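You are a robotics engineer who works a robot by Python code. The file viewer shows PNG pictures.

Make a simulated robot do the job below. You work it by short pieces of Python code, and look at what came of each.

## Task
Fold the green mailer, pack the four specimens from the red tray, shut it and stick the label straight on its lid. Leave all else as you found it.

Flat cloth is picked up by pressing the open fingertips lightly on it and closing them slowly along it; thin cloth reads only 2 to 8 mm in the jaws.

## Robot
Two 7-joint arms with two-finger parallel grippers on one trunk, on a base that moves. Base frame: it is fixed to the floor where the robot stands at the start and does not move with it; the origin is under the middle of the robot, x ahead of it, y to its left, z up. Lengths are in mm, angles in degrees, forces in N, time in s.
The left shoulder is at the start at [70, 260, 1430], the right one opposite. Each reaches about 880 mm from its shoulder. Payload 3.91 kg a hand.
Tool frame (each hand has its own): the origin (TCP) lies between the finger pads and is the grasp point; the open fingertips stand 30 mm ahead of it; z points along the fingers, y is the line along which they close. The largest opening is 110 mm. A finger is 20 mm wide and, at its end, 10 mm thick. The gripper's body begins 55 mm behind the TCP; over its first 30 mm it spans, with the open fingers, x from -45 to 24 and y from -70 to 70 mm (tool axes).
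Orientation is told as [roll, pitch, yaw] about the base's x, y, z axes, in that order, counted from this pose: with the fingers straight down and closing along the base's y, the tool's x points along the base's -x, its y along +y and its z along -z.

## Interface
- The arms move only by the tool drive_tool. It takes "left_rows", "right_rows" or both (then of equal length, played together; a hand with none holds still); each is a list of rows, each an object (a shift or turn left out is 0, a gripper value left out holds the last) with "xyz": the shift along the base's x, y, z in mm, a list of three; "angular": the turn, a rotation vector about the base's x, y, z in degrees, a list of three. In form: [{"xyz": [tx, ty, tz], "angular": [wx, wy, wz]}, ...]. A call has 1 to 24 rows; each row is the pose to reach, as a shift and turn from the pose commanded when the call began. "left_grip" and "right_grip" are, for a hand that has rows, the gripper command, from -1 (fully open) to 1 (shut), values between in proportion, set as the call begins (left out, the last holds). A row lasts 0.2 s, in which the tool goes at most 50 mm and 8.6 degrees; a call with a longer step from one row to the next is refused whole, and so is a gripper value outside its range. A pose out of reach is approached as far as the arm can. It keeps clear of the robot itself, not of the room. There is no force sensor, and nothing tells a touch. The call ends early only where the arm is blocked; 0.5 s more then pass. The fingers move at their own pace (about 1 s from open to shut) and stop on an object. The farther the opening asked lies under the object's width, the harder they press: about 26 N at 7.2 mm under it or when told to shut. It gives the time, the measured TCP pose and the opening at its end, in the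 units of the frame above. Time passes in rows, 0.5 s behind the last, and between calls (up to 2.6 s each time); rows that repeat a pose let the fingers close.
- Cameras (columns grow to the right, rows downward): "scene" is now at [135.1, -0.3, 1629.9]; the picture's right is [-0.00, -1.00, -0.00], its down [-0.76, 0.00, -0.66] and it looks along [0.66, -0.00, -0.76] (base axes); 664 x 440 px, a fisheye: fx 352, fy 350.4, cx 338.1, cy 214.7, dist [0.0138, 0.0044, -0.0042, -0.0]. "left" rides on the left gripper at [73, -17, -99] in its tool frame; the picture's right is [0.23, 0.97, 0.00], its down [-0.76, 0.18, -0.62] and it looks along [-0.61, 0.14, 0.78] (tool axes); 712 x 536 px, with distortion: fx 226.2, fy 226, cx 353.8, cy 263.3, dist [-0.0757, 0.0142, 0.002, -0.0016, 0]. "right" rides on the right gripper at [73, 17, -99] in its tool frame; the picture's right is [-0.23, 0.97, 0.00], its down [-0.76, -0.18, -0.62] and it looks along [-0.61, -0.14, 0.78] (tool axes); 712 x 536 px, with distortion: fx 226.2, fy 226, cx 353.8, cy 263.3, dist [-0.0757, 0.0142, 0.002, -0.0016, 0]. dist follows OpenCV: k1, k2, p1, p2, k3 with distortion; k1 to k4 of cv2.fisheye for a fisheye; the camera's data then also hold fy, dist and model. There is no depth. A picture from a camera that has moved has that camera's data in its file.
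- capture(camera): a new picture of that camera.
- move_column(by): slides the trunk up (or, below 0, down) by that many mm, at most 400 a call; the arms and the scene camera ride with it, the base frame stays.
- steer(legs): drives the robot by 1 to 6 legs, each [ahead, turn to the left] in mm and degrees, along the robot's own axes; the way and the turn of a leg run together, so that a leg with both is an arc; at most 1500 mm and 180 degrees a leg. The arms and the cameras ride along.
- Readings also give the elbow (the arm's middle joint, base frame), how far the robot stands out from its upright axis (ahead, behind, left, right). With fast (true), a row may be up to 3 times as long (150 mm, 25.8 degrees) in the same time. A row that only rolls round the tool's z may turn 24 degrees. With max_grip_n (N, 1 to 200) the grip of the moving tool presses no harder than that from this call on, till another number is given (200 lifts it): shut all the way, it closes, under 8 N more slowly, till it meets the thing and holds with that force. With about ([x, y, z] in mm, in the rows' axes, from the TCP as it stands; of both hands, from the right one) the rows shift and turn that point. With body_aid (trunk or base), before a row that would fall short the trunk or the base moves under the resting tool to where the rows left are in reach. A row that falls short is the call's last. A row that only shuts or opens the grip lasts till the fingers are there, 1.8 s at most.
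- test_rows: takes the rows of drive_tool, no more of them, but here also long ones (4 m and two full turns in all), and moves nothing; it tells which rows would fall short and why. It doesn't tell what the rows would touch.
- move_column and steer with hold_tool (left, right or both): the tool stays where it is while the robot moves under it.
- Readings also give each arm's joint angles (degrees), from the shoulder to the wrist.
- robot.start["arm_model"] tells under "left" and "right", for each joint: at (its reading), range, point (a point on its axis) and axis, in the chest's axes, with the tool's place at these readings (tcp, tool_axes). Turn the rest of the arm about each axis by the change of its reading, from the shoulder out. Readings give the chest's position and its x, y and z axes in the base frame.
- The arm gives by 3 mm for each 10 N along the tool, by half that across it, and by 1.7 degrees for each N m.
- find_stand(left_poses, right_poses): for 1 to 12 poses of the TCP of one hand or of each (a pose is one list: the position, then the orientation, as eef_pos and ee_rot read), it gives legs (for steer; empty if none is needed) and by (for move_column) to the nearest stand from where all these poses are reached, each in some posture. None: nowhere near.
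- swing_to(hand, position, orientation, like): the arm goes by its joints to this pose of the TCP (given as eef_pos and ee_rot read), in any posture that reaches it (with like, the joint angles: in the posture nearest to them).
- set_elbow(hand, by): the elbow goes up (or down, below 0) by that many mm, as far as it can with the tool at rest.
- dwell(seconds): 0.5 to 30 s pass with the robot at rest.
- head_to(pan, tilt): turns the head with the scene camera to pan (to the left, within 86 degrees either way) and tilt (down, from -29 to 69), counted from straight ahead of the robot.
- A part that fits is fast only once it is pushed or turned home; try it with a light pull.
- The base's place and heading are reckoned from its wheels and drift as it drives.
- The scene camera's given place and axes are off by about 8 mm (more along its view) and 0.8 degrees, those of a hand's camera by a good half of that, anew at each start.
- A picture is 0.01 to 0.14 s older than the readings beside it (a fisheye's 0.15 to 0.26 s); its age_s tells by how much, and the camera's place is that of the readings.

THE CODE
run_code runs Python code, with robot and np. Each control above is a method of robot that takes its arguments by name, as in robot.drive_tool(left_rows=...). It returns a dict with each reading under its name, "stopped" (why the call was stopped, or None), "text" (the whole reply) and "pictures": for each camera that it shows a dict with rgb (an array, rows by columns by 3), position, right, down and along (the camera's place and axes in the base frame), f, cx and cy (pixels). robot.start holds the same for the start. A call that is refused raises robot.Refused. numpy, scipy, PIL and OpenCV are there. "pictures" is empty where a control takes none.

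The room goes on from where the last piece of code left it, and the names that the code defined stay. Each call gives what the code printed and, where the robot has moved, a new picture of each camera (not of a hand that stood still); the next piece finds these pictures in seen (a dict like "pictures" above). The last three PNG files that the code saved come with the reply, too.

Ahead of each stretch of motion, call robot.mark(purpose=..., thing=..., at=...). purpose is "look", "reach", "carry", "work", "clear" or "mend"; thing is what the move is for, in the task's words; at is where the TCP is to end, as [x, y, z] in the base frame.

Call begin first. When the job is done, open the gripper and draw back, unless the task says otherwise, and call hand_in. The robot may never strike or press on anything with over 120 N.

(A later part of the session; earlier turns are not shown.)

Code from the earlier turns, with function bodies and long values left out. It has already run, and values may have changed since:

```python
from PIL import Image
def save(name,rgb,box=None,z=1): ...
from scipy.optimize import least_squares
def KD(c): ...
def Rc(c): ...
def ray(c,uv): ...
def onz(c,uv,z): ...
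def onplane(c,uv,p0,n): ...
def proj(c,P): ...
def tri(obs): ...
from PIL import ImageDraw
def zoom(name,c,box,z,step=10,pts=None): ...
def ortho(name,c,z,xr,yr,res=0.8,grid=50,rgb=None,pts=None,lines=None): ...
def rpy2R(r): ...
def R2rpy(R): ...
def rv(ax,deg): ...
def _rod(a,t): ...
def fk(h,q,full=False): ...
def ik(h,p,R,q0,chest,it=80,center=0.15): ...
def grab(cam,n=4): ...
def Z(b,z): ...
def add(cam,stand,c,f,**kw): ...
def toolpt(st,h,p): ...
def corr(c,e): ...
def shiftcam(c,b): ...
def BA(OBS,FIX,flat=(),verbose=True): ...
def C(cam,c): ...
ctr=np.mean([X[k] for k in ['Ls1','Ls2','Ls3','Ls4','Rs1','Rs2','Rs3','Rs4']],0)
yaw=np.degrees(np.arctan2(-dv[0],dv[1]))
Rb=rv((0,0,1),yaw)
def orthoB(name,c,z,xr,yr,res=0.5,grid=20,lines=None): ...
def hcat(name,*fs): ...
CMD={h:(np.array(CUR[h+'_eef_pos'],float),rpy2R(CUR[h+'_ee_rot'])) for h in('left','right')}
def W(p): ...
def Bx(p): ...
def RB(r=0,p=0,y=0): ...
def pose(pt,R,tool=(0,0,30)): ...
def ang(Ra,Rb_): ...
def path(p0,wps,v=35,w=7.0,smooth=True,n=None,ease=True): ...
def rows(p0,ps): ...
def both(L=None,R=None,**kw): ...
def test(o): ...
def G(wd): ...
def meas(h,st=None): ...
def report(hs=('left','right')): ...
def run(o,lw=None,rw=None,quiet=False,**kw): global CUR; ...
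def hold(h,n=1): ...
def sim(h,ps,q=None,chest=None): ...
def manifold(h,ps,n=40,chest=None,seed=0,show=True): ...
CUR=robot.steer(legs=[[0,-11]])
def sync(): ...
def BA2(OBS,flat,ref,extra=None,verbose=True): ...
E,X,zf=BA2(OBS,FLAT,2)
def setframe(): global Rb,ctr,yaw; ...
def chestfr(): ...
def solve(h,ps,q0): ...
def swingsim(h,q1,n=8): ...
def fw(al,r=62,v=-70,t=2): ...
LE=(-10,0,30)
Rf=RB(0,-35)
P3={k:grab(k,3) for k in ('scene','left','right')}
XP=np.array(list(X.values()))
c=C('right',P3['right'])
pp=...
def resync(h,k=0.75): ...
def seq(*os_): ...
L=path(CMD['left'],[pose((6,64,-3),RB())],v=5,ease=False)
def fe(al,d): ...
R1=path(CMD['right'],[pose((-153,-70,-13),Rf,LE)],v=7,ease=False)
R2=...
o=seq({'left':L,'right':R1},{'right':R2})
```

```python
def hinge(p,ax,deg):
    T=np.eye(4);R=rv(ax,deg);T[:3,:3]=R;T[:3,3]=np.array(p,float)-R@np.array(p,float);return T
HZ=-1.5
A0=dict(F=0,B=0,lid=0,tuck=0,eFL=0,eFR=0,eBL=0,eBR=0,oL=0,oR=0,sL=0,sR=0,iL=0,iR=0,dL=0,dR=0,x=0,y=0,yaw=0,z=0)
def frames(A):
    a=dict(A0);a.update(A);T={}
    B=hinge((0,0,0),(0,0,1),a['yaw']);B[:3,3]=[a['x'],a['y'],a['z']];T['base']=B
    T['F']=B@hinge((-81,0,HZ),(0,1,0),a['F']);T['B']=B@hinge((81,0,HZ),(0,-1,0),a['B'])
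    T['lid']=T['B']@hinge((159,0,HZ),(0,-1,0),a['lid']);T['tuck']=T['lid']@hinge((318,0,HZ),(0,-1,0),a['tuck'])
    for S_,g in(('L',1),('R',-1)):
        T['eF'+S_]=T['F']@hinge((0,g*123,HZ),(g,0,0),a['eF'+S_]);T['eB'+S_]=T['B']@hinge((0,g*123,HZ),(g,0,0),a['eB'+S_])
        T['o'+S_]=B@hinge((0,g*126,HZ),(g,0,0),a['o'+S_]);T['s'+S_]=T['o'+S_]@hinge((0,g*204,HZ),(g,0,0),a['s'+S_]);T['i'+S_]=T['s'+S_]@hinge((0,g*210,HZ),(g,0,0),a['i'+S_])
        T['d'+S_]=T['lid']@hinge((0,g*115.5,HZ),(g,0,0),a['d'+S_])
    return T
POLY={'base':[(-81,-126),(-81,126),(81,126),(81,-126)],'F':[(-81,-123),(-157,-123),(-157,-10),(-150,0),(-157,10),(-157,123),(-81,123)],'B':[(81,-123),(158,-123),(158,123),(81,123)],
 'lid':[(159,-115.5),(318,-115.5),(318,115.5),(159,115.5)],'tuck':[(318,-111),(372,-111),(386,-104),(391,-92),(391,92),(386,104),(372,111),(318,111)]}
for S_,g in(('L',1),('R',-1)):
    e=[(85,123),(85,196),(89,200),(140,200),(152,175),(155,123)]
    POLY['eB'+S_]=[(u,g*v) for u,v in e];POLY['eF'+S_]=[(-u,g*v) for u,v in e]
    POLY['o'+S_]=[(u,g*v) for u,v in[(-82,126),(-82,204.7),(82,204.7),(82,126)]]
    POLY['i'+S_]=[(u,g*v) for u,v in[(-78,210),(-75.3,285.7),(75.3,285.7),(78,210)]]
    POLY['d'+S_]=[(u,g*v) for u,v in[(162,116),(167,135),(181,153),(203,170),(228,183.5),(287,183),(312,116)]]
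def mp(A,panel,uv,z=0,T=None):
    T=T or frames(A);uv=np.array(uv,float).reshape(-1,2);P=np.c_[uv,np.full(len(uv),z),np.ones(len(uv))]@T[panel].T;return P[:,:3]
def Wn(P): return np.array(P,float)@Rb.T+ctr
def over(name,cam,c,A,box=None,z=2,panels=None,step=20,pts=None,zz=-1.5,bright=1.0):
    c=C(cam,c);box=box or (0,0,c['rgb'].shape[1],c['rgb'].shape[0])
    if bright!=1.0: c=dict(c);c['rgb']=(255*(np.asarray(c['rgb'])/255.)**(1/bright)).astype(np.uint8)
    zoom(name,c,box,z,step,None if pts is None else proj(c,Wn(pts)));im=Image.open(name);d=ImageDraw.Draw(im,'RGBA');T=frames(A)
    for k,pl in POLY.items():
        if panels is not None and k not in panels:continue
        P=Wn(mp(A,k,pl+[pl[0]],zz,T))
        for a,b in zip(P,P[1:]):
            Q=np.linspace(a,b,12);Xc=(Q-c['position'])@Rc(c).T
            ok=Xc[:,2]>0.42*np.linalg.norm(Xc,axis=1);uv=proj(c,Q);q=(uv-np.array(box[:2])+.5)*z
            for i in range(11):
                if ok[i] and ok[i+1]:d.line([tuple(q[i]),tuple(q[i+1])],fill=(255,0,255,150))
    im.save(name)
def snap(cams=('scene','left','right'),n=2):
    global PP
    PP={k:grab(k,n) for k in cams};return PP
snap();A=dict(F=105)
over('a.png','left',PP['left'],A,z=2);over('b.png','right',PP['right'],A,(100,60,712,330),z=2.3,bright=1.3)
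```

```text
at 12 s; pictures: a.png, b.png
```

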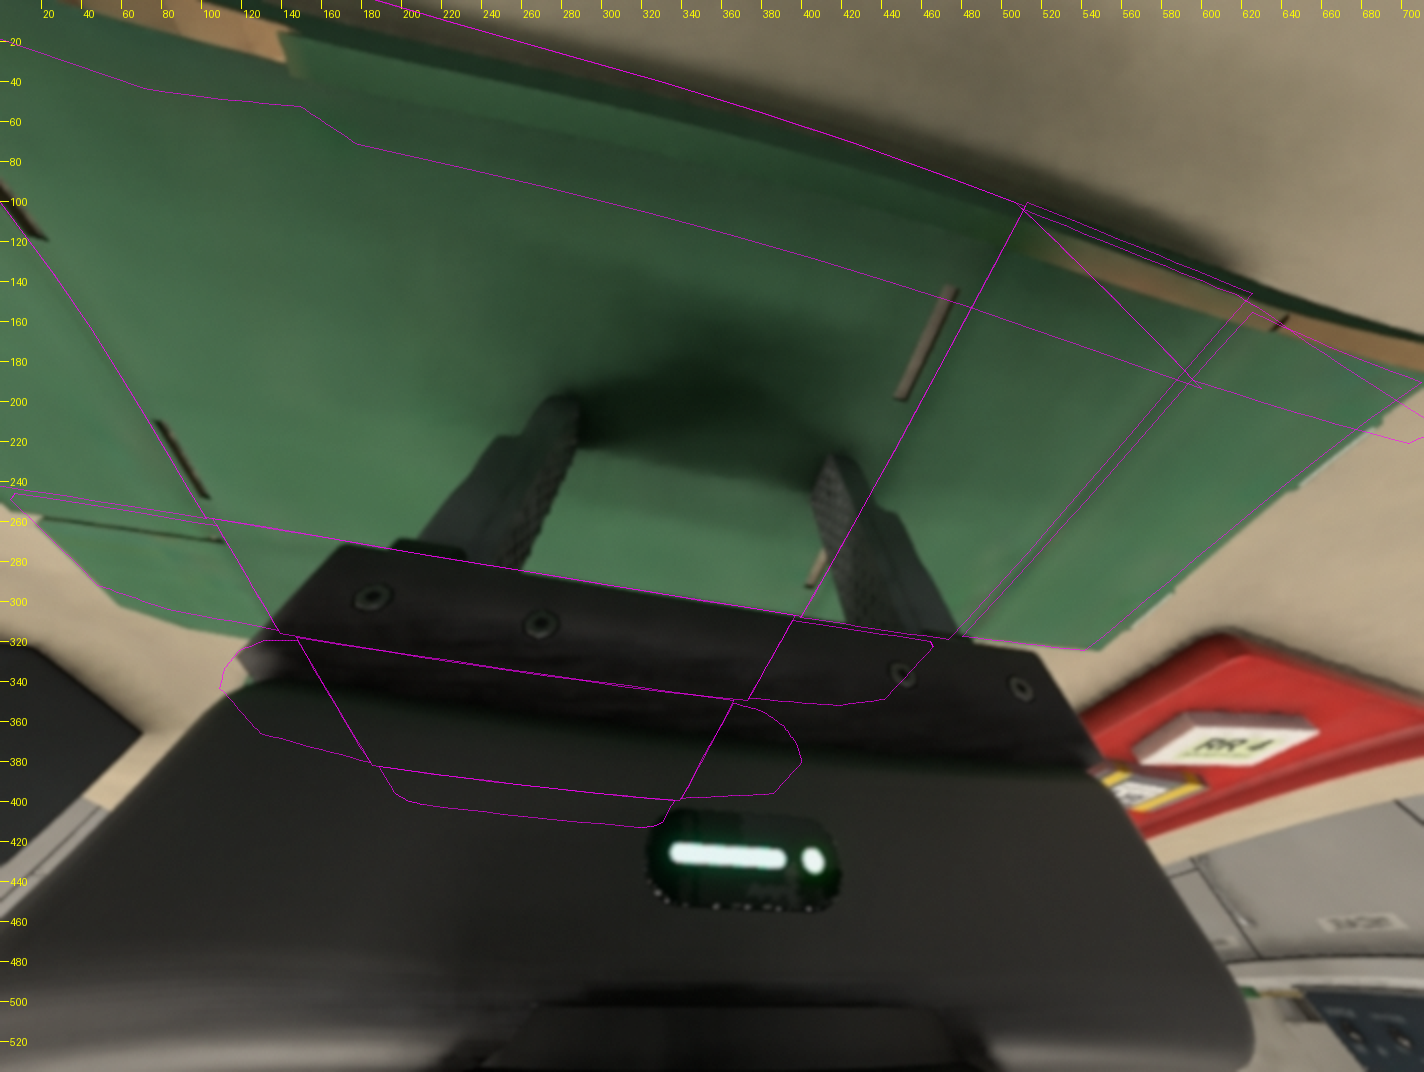

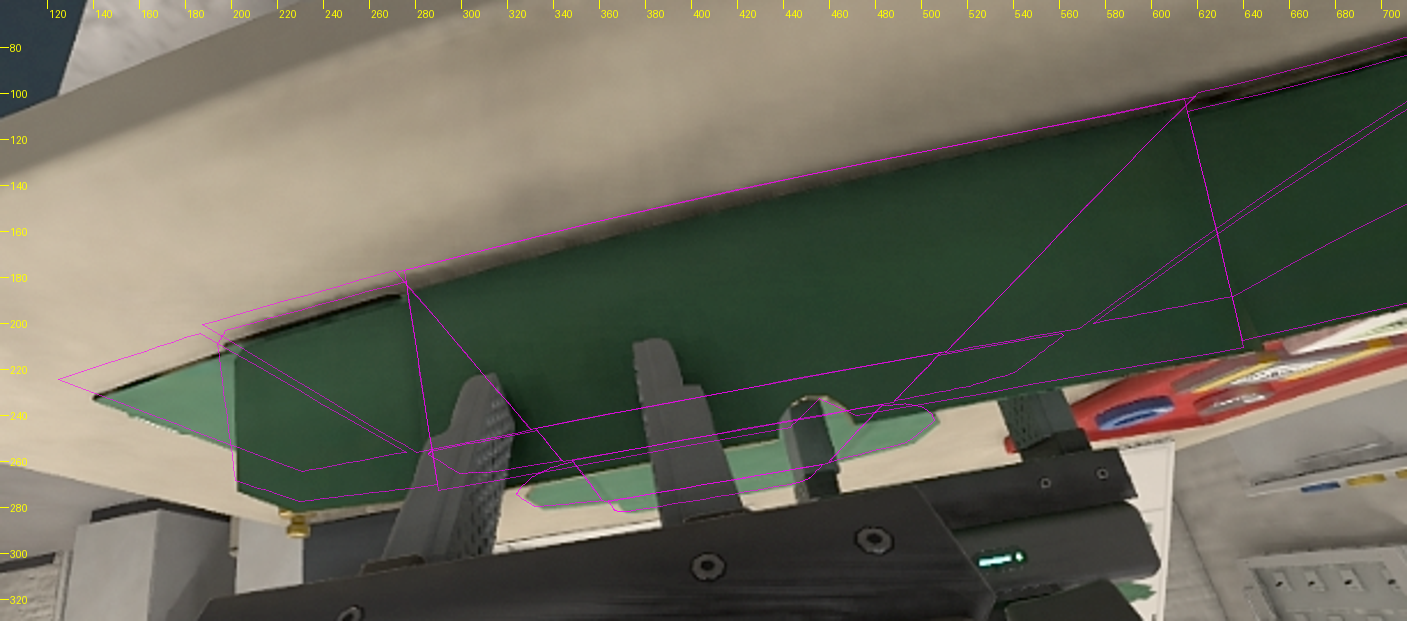

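```python
def fitA(A,free,obs,pr=None):
    "obs: (cam,pic,panel,(u,v),z,pixel)"
    a=dict(A0);a.update(A)
    def res(x):
        b=dict(a);b.update(zip(free,x));T=frames(b);r=[]
        for cam,pic,pn,uv,z,px in obs:r+=list(proj(C(cam,pic),Wn(mp(b,pn,uv,z,T)))[0]-np.array(px))
        return np.array(r+[(x[i]-a[k])*(pr or {}).get(k,0.003) for i,k in enumerate(free)])
    so=least_squares(res,[a[k] for k in free],loss='soft_l1');a.update({k:round(float(v),1) for k,v in zip(free,so.x)})
    print({k:a[k] for k in free},'res',res(so.x)[:2*len(obs)].reshape(-1,2).round(1).tolist());return a
def ob(cam,f,*items): return [(cam,PP[cam],pn,uv,z,f(*px)) for pn,uv,z,px in items]
la,rb_=Z((0,0),2),Z((100,60),2.3)
obs=ob('left',la,('base',(-60,119.6),0,(950,287)),('base',(-26,119.6),0,(901,400)),('base',(60,119.6),0,(810,587)),('base',(-26,-119.6),0,(35,240)),('base',(26,-119.6),0,(158,421)),('base',(60,-119.6),0,(206,498)),('base',(83.2,-123.6),0,(226,542)),('eBR',(140,-200),0,(120,605)),('iL',(75,285.7),0,(1098,650)),('F',(-157,10),-1.5,(286,47)))
obs+=ob('right',rb_,('iR',(-75.3,-285.7),0,(93,398)),('eFR',(-140,-200),-3,(237,491)),('F',(-157,-10),-3,(780,437)),('F',(-157,10),-3,(857,421)))
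A=fitA(dict(F=100),['x','y','yaw','z','F','eFR'],obs)
over('a.png','scene',PP['scene'],A,(200,170,480,400),z=5,bright=1.2)
```

```text
{'x': 4.8, 'y': -0.7, 'yaw': 2.0, 'z': 0.8, 'F': 96.6, 'eFR': 1.6} res [[1.9, -0.7], [-0.5, 0.1], [-0.7, 0.6], [0.9, -0.3], [0.3, -0.2], [0.6, 1.2], [-0.7, 0.6], [-1.1, 0.6], [-0.1, -0.7], [-0.6, 0.3], [-1.8, 0.8], [0.0, -0.2], [2.6, -2.6], [-0.0, -1.5]]
at 12 s; pictures: a.png
```

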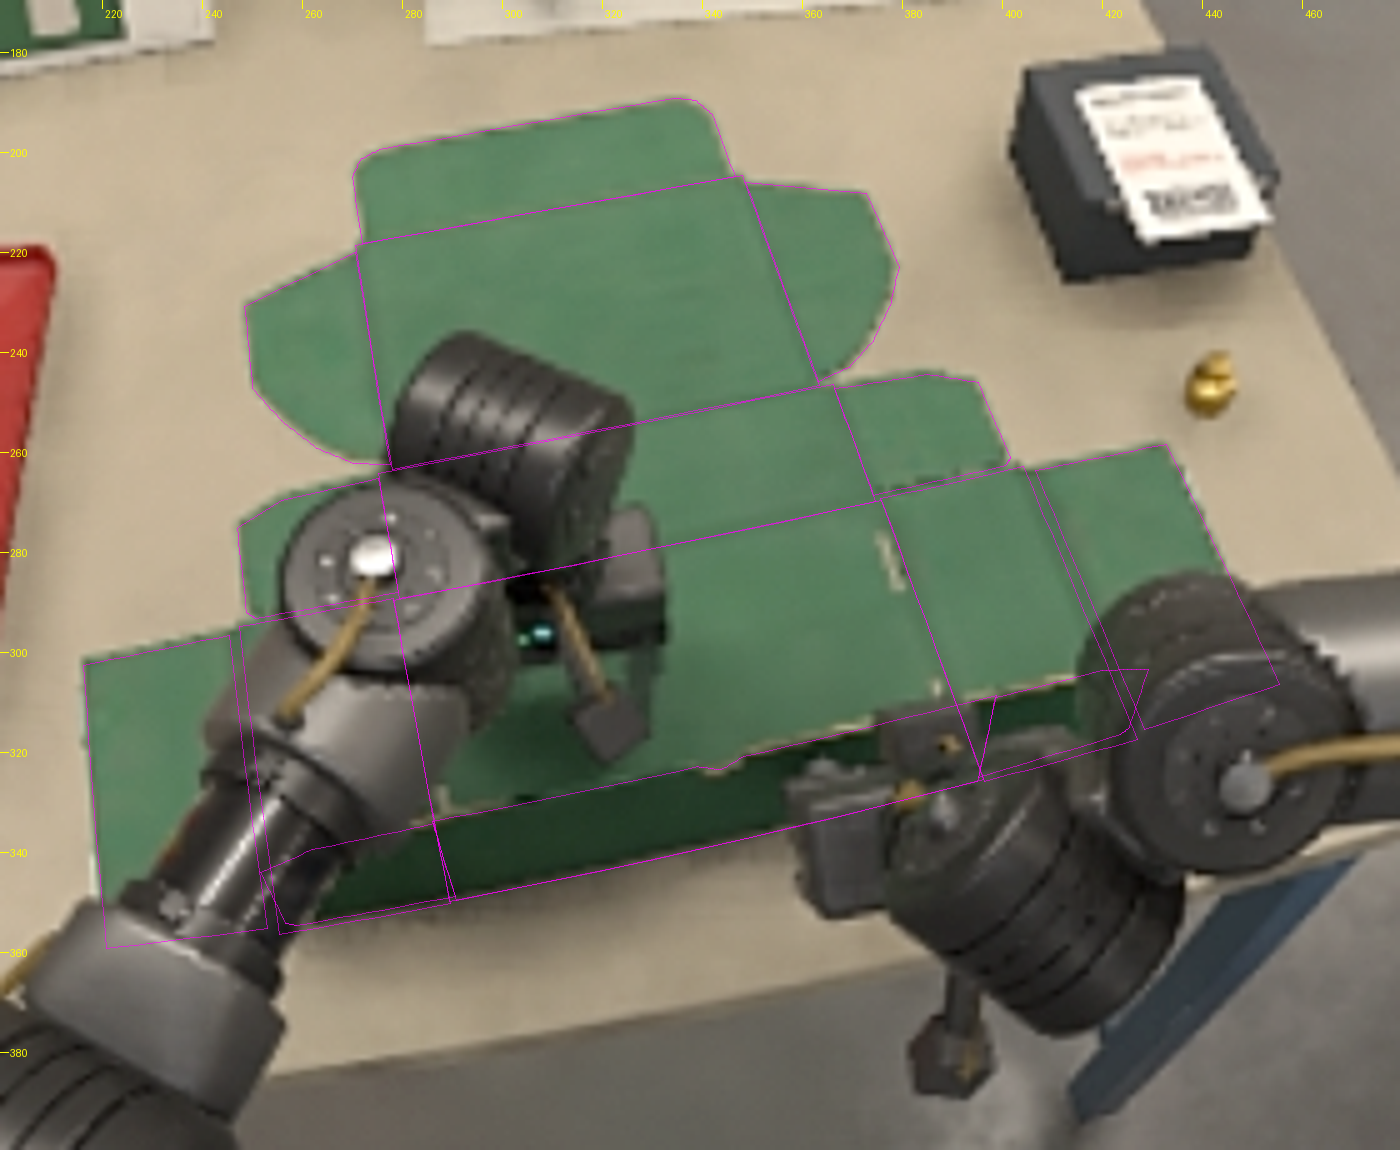

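```python
def rebase(A):
    global ctr,Rb,yaw
    ctr=W((A['x'],A['y'],0));yaw+=A['yaw'];Rb=rv((0,0,1),yaw);A['x']=A['y']=A['yaw']=0;print('frame',ctr,round(yaw,2))
rebase(A)
Rf=RB(0,-35)
R1=path(CMD['right'],[pose(fw(108,61,v=-68,t=3),Rf,LE),pose(fw(117,61,v=-68,t=3),Rf,LE)],v=8,ease=False)
R2=path(R1[-1],[pose(fw(95,63,v=-68,t=3),Rf,LE),pose((-112,-72,66),Rf,LE)],v=15,ease=False)
o=seq({'right':R1+[R1[-1]]+R2});test(o)
robot.mark(purpose='work',thing='front wall of the green mailer',at=R1[-1][0].tolist())
run(o);report(['left'])
snap();A['F']=90
over('a.png','left',PP['left'],A,(0,0,712,340),z=2);over('b.png','right',PP['right'],A,(100,60,712,330),z=2.3,bright=1.3)
```

```text
frame [ 918.6 -148.7  858.7] 3.95
8 rows: every row is in reach
right tip(box) [-118.3  -72.7   59.7] rpy [ -0.3 -35.2   0.2] err [ 1.8 -0.6 -0.6] 0.3 w 39.9 q [52, 26, -105, 116, -38, -76, 130]
left tip(box) [ 6.2 64.9  4.2] rpy [-0.  -0.5 -1.6] err [2.5 0.3 7.2] 0.7 w 79.9 q [18, -8, -23, 76, -3, -95, 39]
at 15 s; pictures: scene, right, a.png, b.png
```

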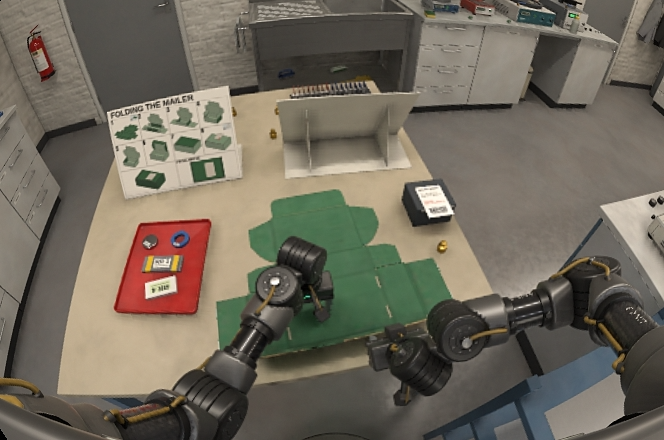

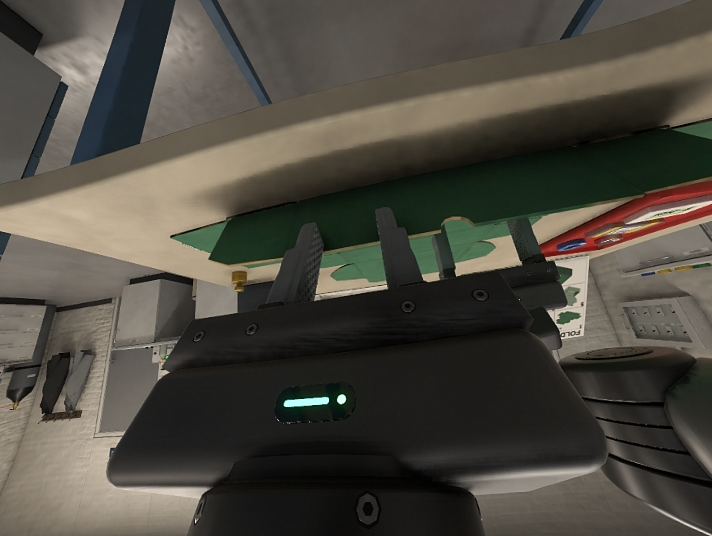

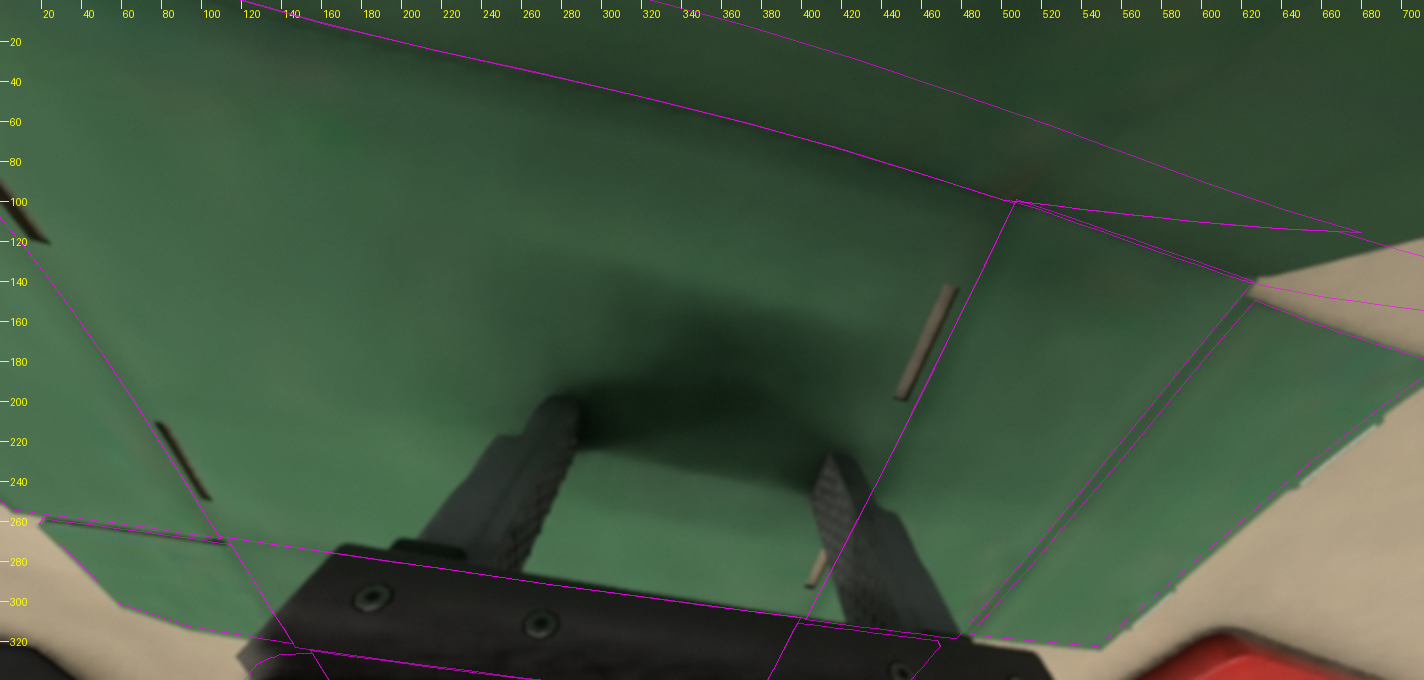

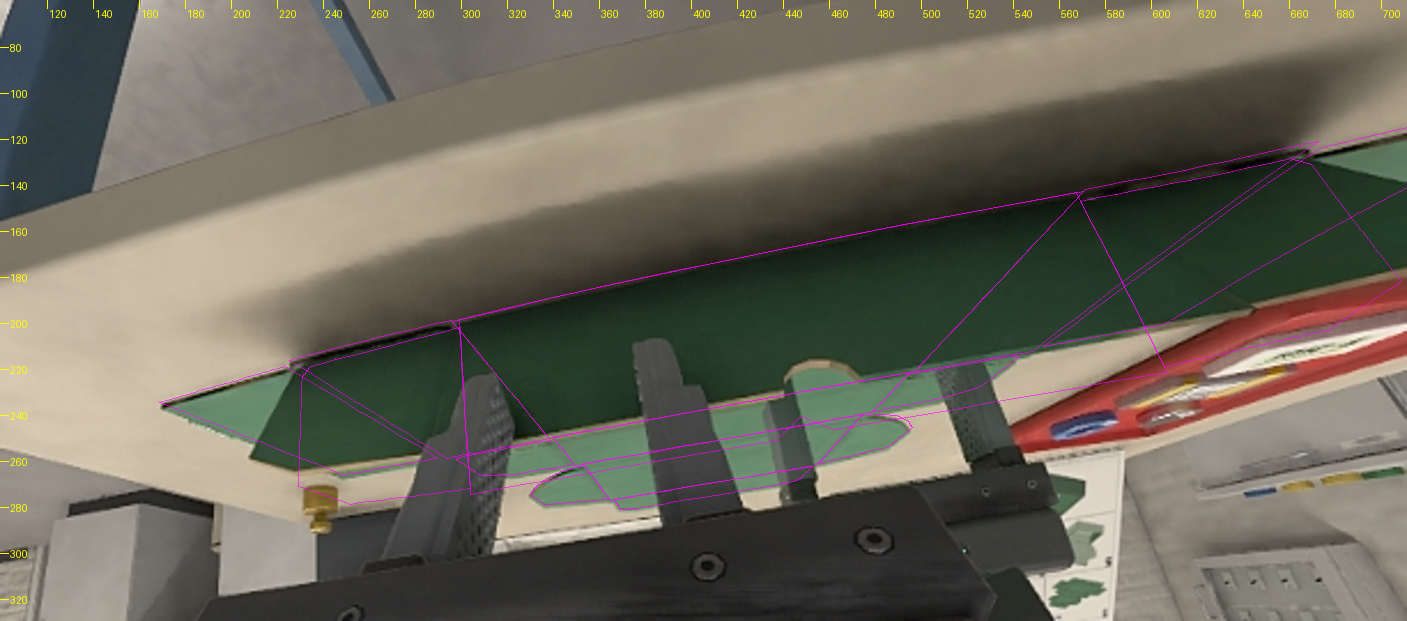

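```python
obs=ob('right',rb_,('iR',(-75.3,-285.7),0,(162,406)),('eFR',(-140,-200),-3,(249,457)),('F',(-157,-10),-3,(786,381)),('F',(-157,10),-3,(857,370)),('F',(-157,123),-1.5,(1252,308)))
A=fitA(A,['F','eFR'],obs)
p,R=meas('right');le=Bx(p+R@LE);print(le,np.degrees(np.arctan2(le[2]+1.5,-81-le[0])),np.hypot(le[2]+1.5,81+le[0]))
```

```text
{'F': 66.0, 'eFR': 0.5} res [[-1.2, -0.4], [0.2, -0.2], [1.4, 1.3], [0.4, 0.7], [0.3, -1.2]]
[-110.1  -72.6   65.5] 66.49892764118198 73.01039012075779
at 15 s; pictures: none, as the robot has not moved
```

```python
R2=path(CMD['right'],[pose((-135,-78,50),Rf,LE),pose((-153,-84,28),Rf,LE)],v=18,ease=False)
robot.mark(purpose='clear',thing='front wall of the green mailer',at=R2[-1][0].tolist())
run({'right':R2})
snap(('right','scene'));A['F']=50
over('b.png','right',PP['right'],A,(100,60,712,330),z=2.3,bright=1.3)
```

```text
right tip(box) [-161.3  -84.7   23.4] rpy [ -0.3 -35.    0.1] err [-0.1 -0.5  1.2] 0.2 w 39.9 q [65, 16, -140, 115, -11, -77, 137]
at 16 s; pictures: scene, right, b.png
```

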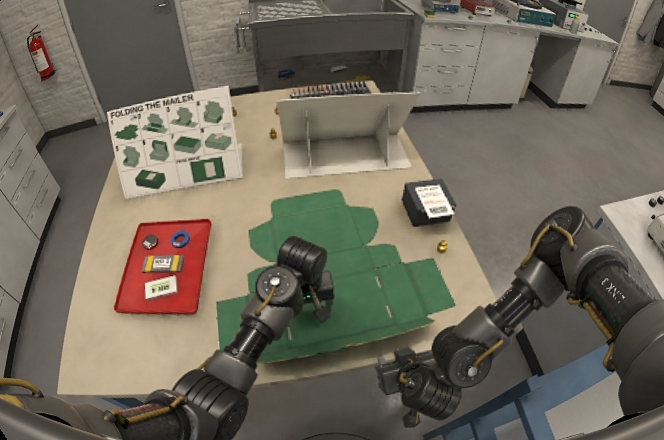

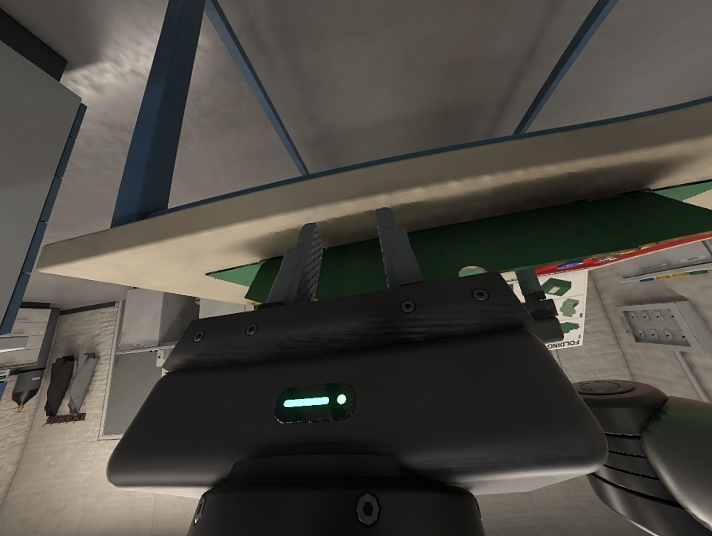

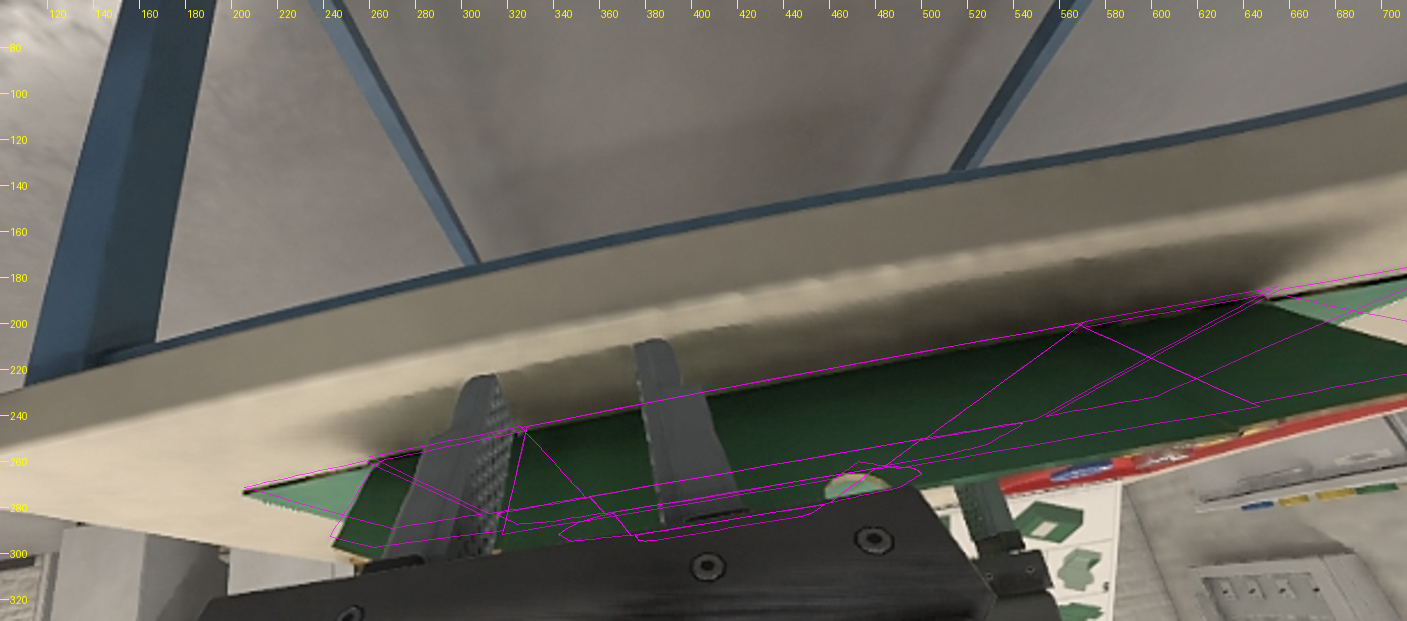

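```python
obs=ob('right',rb_,('eFR',(-140,-200),-3,(332,545)),('F',(-150,0),-3,(857,474)),('F',(-157,-10),-3,(824,494)),('F',(-157,123),-1.5,(1278,425)))
A=fitA(A,['F'],obs)
over('a.png','scene',PP['scene'],A,(200,250,480,400),z=5,bright=1.2)
```

```text
{'F': 55.4} res [[1.4, -0.8], [-0.0, -0.4], [4.7, -0.9], [-13.4, 0.2]]
at 16 s; pictures: a.png
```

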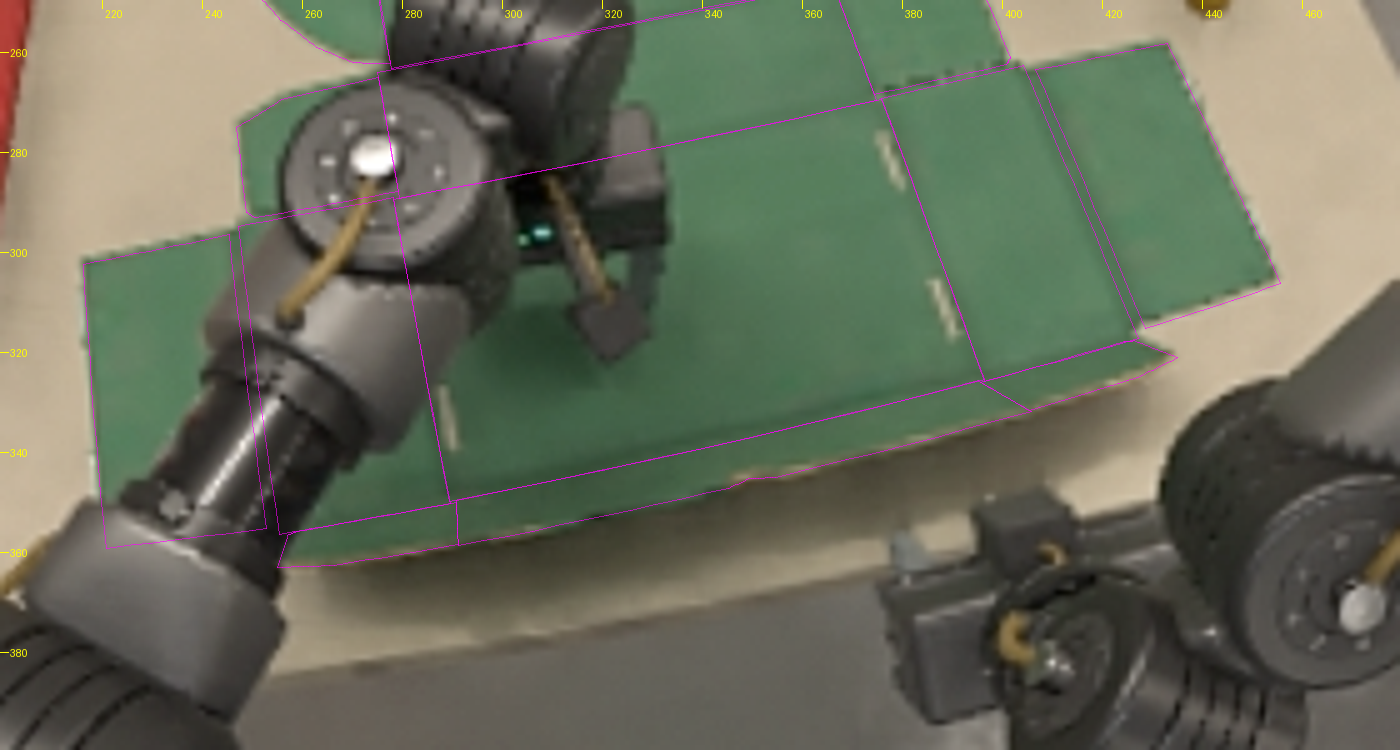

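```python
def fw2(al,R,r=60,v=-80):
    "pose with the finger-tip face's nearest edge on the front wall's outer face"
    a=np.radians(al);n=np.array([-np.sin(a),0,-np.cos(a)]);d=np.array([-np.cos(a),0,np.sin(a)])
    c=np.array([-81,v,HZ])+r*d+1.5*n;Rl=Rb.T@R
    off=min(0,(Rl@np.array([20,0,0]))@n)
    return pose(c-n*off,R,LE)
Rg=RB(0,-30)
R1=path(CMD['right'],[pose((-118,-82,52),Rf,LE)+(22,),fw2(85,Rf),fw2(110,Rf),fw2(132,Rg)+(12,),fw2(153,Rg)+(9,)],v=18)
R2=path(R1[-1],[fw2(130,Rg),fw2(105,Rg,62),pose((-104,-92,62),Rg,LE)],v=20)
o=seq({'right':R1+[R1[-1]]*4+R2});test(o)
robot.mark(purpose='work',thing='front wall of the green mailer',at=R1[-1][0].tolist())
run(o);report(['left'])
snap();A['F']=90
over('a.png','left',PP['left'],A,(0,0,712,340),z=2);over('b.png','right',PP['right'],A,(100,60,712,330),z=2.3,bright=1.3)
```

```text
21 rows: every row is in reach
right tip(box) [-111.7  -92.7   56.5] rpy [ -0.3 -30.   -0.3] err [ 0.9 -0.4 -0.5] 0.5 w 39.9 q [55, 25, -103, 114, -55, -67, 146]
left tip(box) [ 5.9 65.1  4.2] rpy [ 0.1 -0.3 -1.9] err [2.3 0.4 7.2] 0.3 w 79.9 q [18, -8, -23, 76, -3, -95, 39]
at 21 s; pictures: scene, right, a.png, b.png
```

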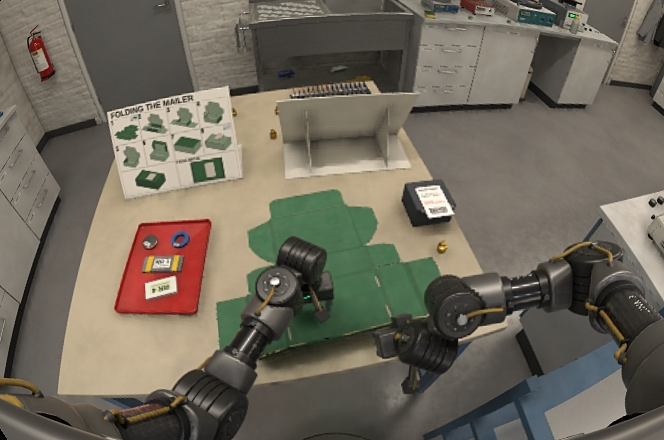

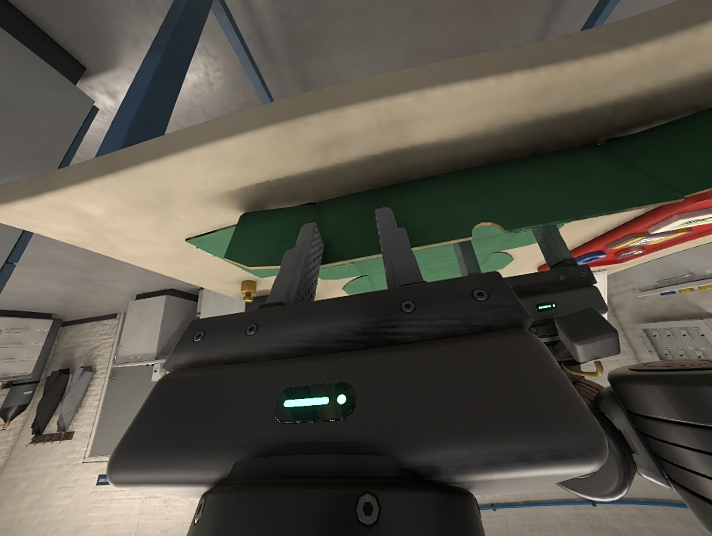

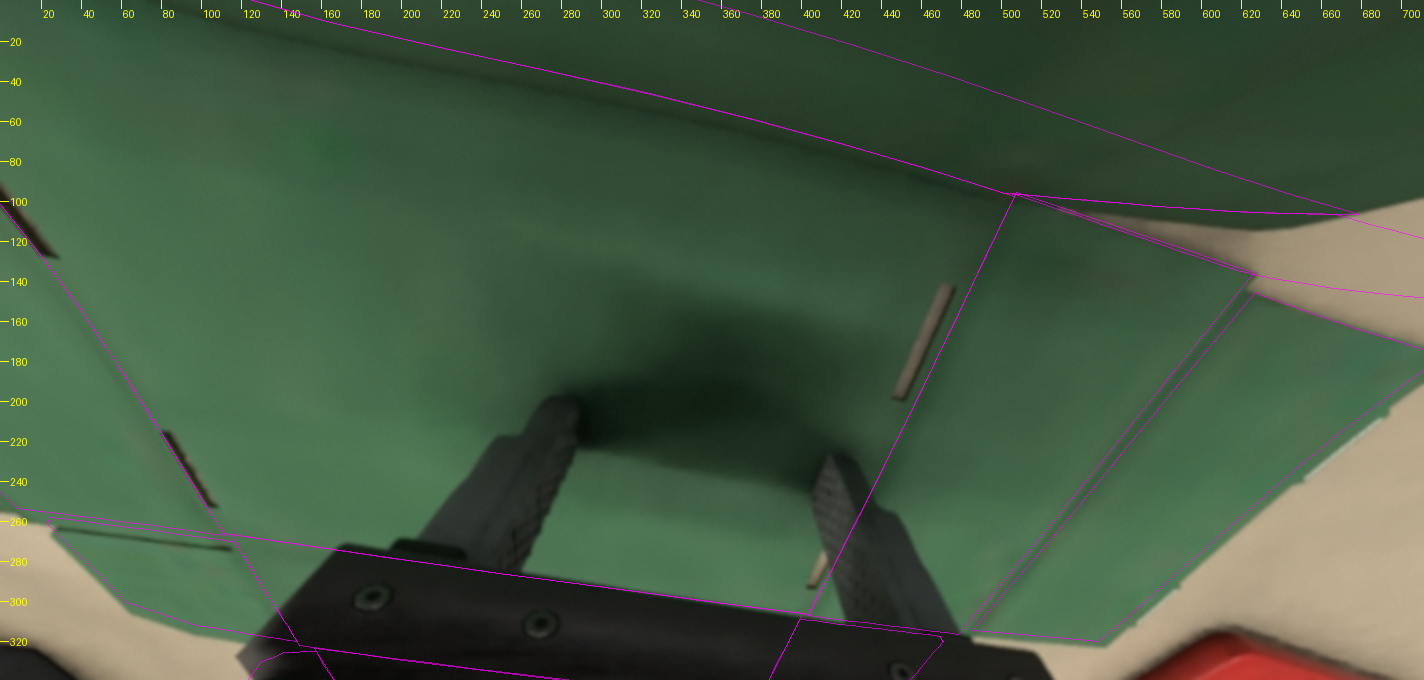

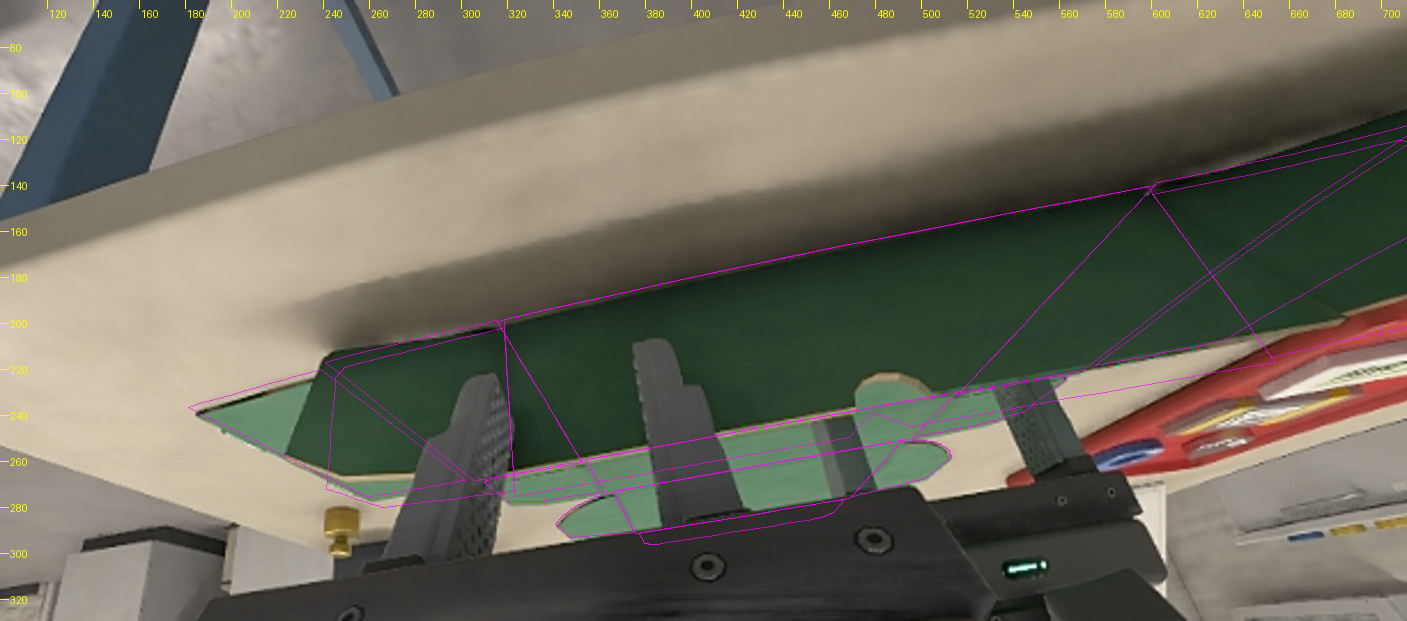

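```python
obs=ob('left',la,('base',(-60,119.6),0,(947,286)),('base',(-26,119.6),0,(900,399)),('base',(60,119.6),0,(812,587)),('base',(-26,-119.6),0,(47,257)),('base',(26,-119.6),0,(165,431)),('base',(60,-119.6),0,(213,507)),('base',(83.2,-123.6),0,(232,550)),('eBR',(140,-200),0,(130,612)),('iL',(75,285.7),0,(1108,647)),('eFL',(-89,200),0,(1290,227)))
obs+=ob('right',rb_,('iR',(-75.3,-285.7),0,(197,412)),('eFR',(-140,-200),-3,(285,455)),('F',(-150,0),-3,(887,374)),('F',(-157,-10),-3,(855,407)),('F',(-157,123),-1.5,(1347,317)),('eFR',(-89,-200),-3,(325,359)))
A=fitA(dict(A,F=75),['x','y','yaw','z','F','eFR','eFL'],obs)
rebase(A)
p,R=meas('right');le=Bx(p+R@LE);print(le,np.degrees(np.arctan2(le[2]+1.5,-81-le[0])),np.hypot(le[2]+1.5,81+le[0]))
over('a.png','scene',PP['scene'],A,(200,250,480,400),z=5,bright=1.2)
```

```text
{'x': 2.9, 'y': -0.9, 'yaw': 0.6, 'z': 1.8, 'F': 73.0, 'eFR': -7.4, 'eFL': -8.3} res [[1.0, -0.7], [-1.3, 0.3], [-1.0, 0.5], [1.4, -0.4], [0.8, -0.4], [0.8, 0.4], [-0.0, -0.0], [-0.5, 0.5], [-3.0, -0.7], [1.1, 0.4], [-0.8, 2.4], [-1.5, 0.5], [-1.6, 2.3], [1.3, -2.1], [-0.1, -0.2], [-1.9, 1.2]]
frame [ 921.5 -149.4  858.7] 4.55
[-106.9  -90.7   61.5] 67.64224818463151 68.14643842609023
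at 21 s; pictures: a.png
```

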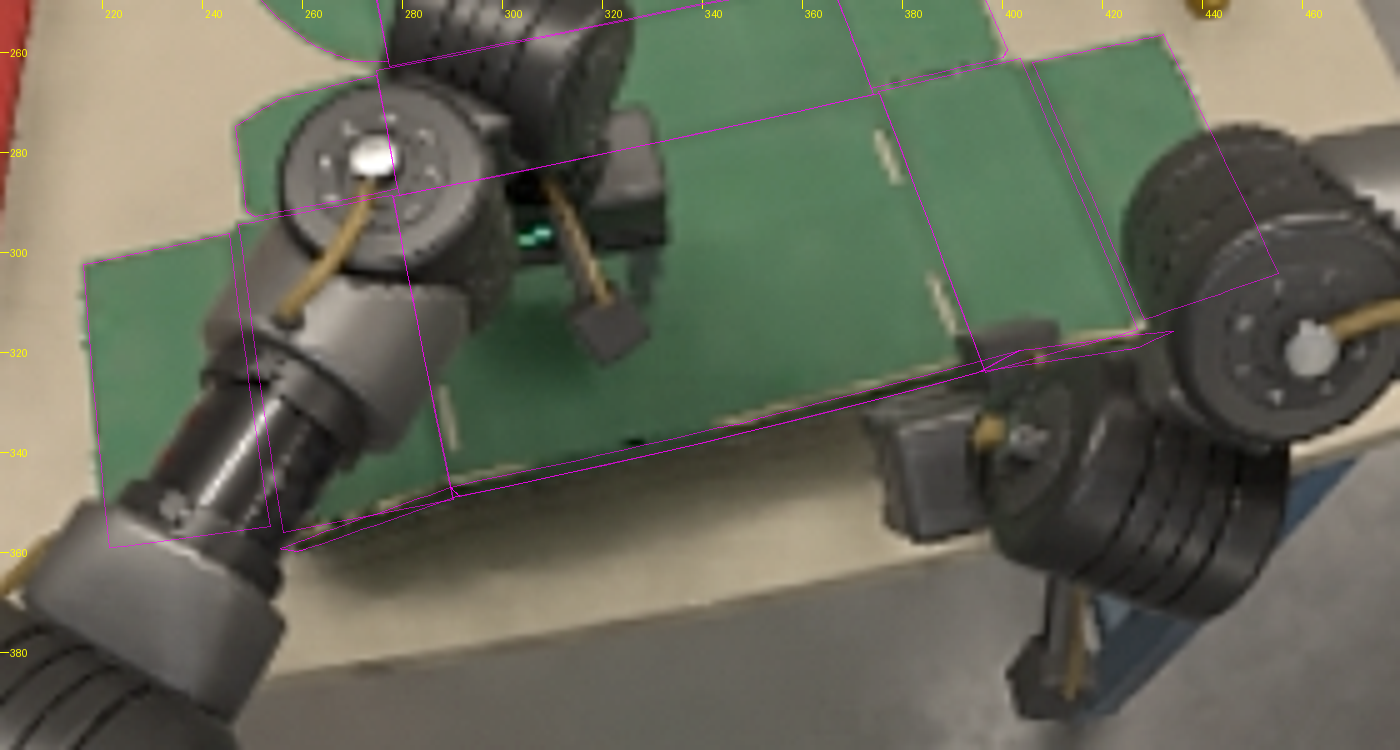

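```python
def earpost(phi,g,r=48,z=10):
    a=np.radians(phi);d=np.array([np.sin(a),g*np.cos(a)]);n=np.array([-np.cos(a),g*np.sin(a)])
    c=np.array([-81,g*123])+r*d+(1.5+10*abs(n[0])+11*abs(n[1]))*n
    return (c[0],c[1],z)
Rv=RB(0,-4)
R1=path(CMD['right'],[pose((-128,-140,42),RB(0,-20)),pose((-118,-170,14),RB(0,-10))],v=25)
R2=path(R1[-1],[pose(earpost(a,-1),Rv) for a in(5,30,60,90,120,145)]+[pose(earpost(171,-1),Rv)+(10,)],v=17)
R3=path(R2[-1],[pose(earpost(a,-1,50),Rv) for a in(140,110,80)]+[pose((-35,-172,16),Rv)],v=24)
o=seq({'right':R1+R2+[R2[-1]]*2+R3});test(o);sim('right',o['right']);print(len(R1),len(R2),len(R3))
```

```text
26 rows: every row is in reach
right end q [ 59.  21. -88.  74. -68. -27. 122.] min margin 12 max err 0.0
5 13 6
at 21 s; pictures: scene
```

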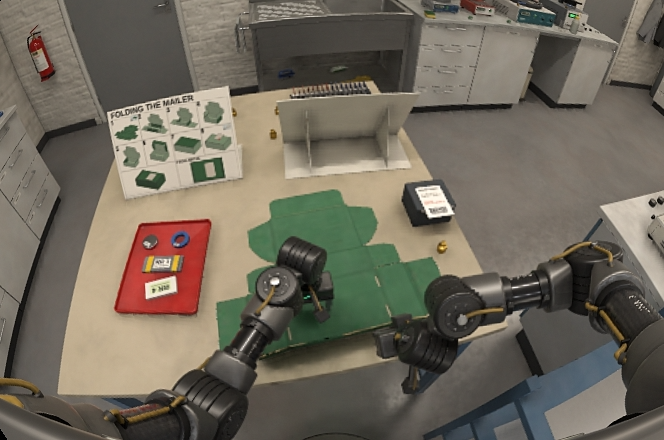

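```python
robot.mark(purpose='work',thing='front right ear of the green mailer',at=R2[-1][0].tolist())
run(seq({'right':R1+R2}),rw=0);report(['left'])
snap();A.update(F=85,eFR=165,z=0)
over('a.png','left',PP['left'],A,(0,0,712,340),z=2);over('b.png','right',PP['right'],A,(100,0,712,330),z=2.3,bright=1.3)
```

```text
right tip(box) [-60.7 -78.4   9.8] rpy [-0.2 -4.   0. ] err [-0.2 -0.7 -0.2] 0.2 w 0.1 q [61, 12, -98, 79, -67, -28, 139]
left tip(box) [ 3.7 65.9  4.2] rpy [ 0.1 -0.3 -2.5] err [2.3 0.4 7.2] 0.3 w 79.9 q [18, -8, -23, 76, -3, -95, 39]
at 25 s; pictures: scene, right, a.png, b.png
```

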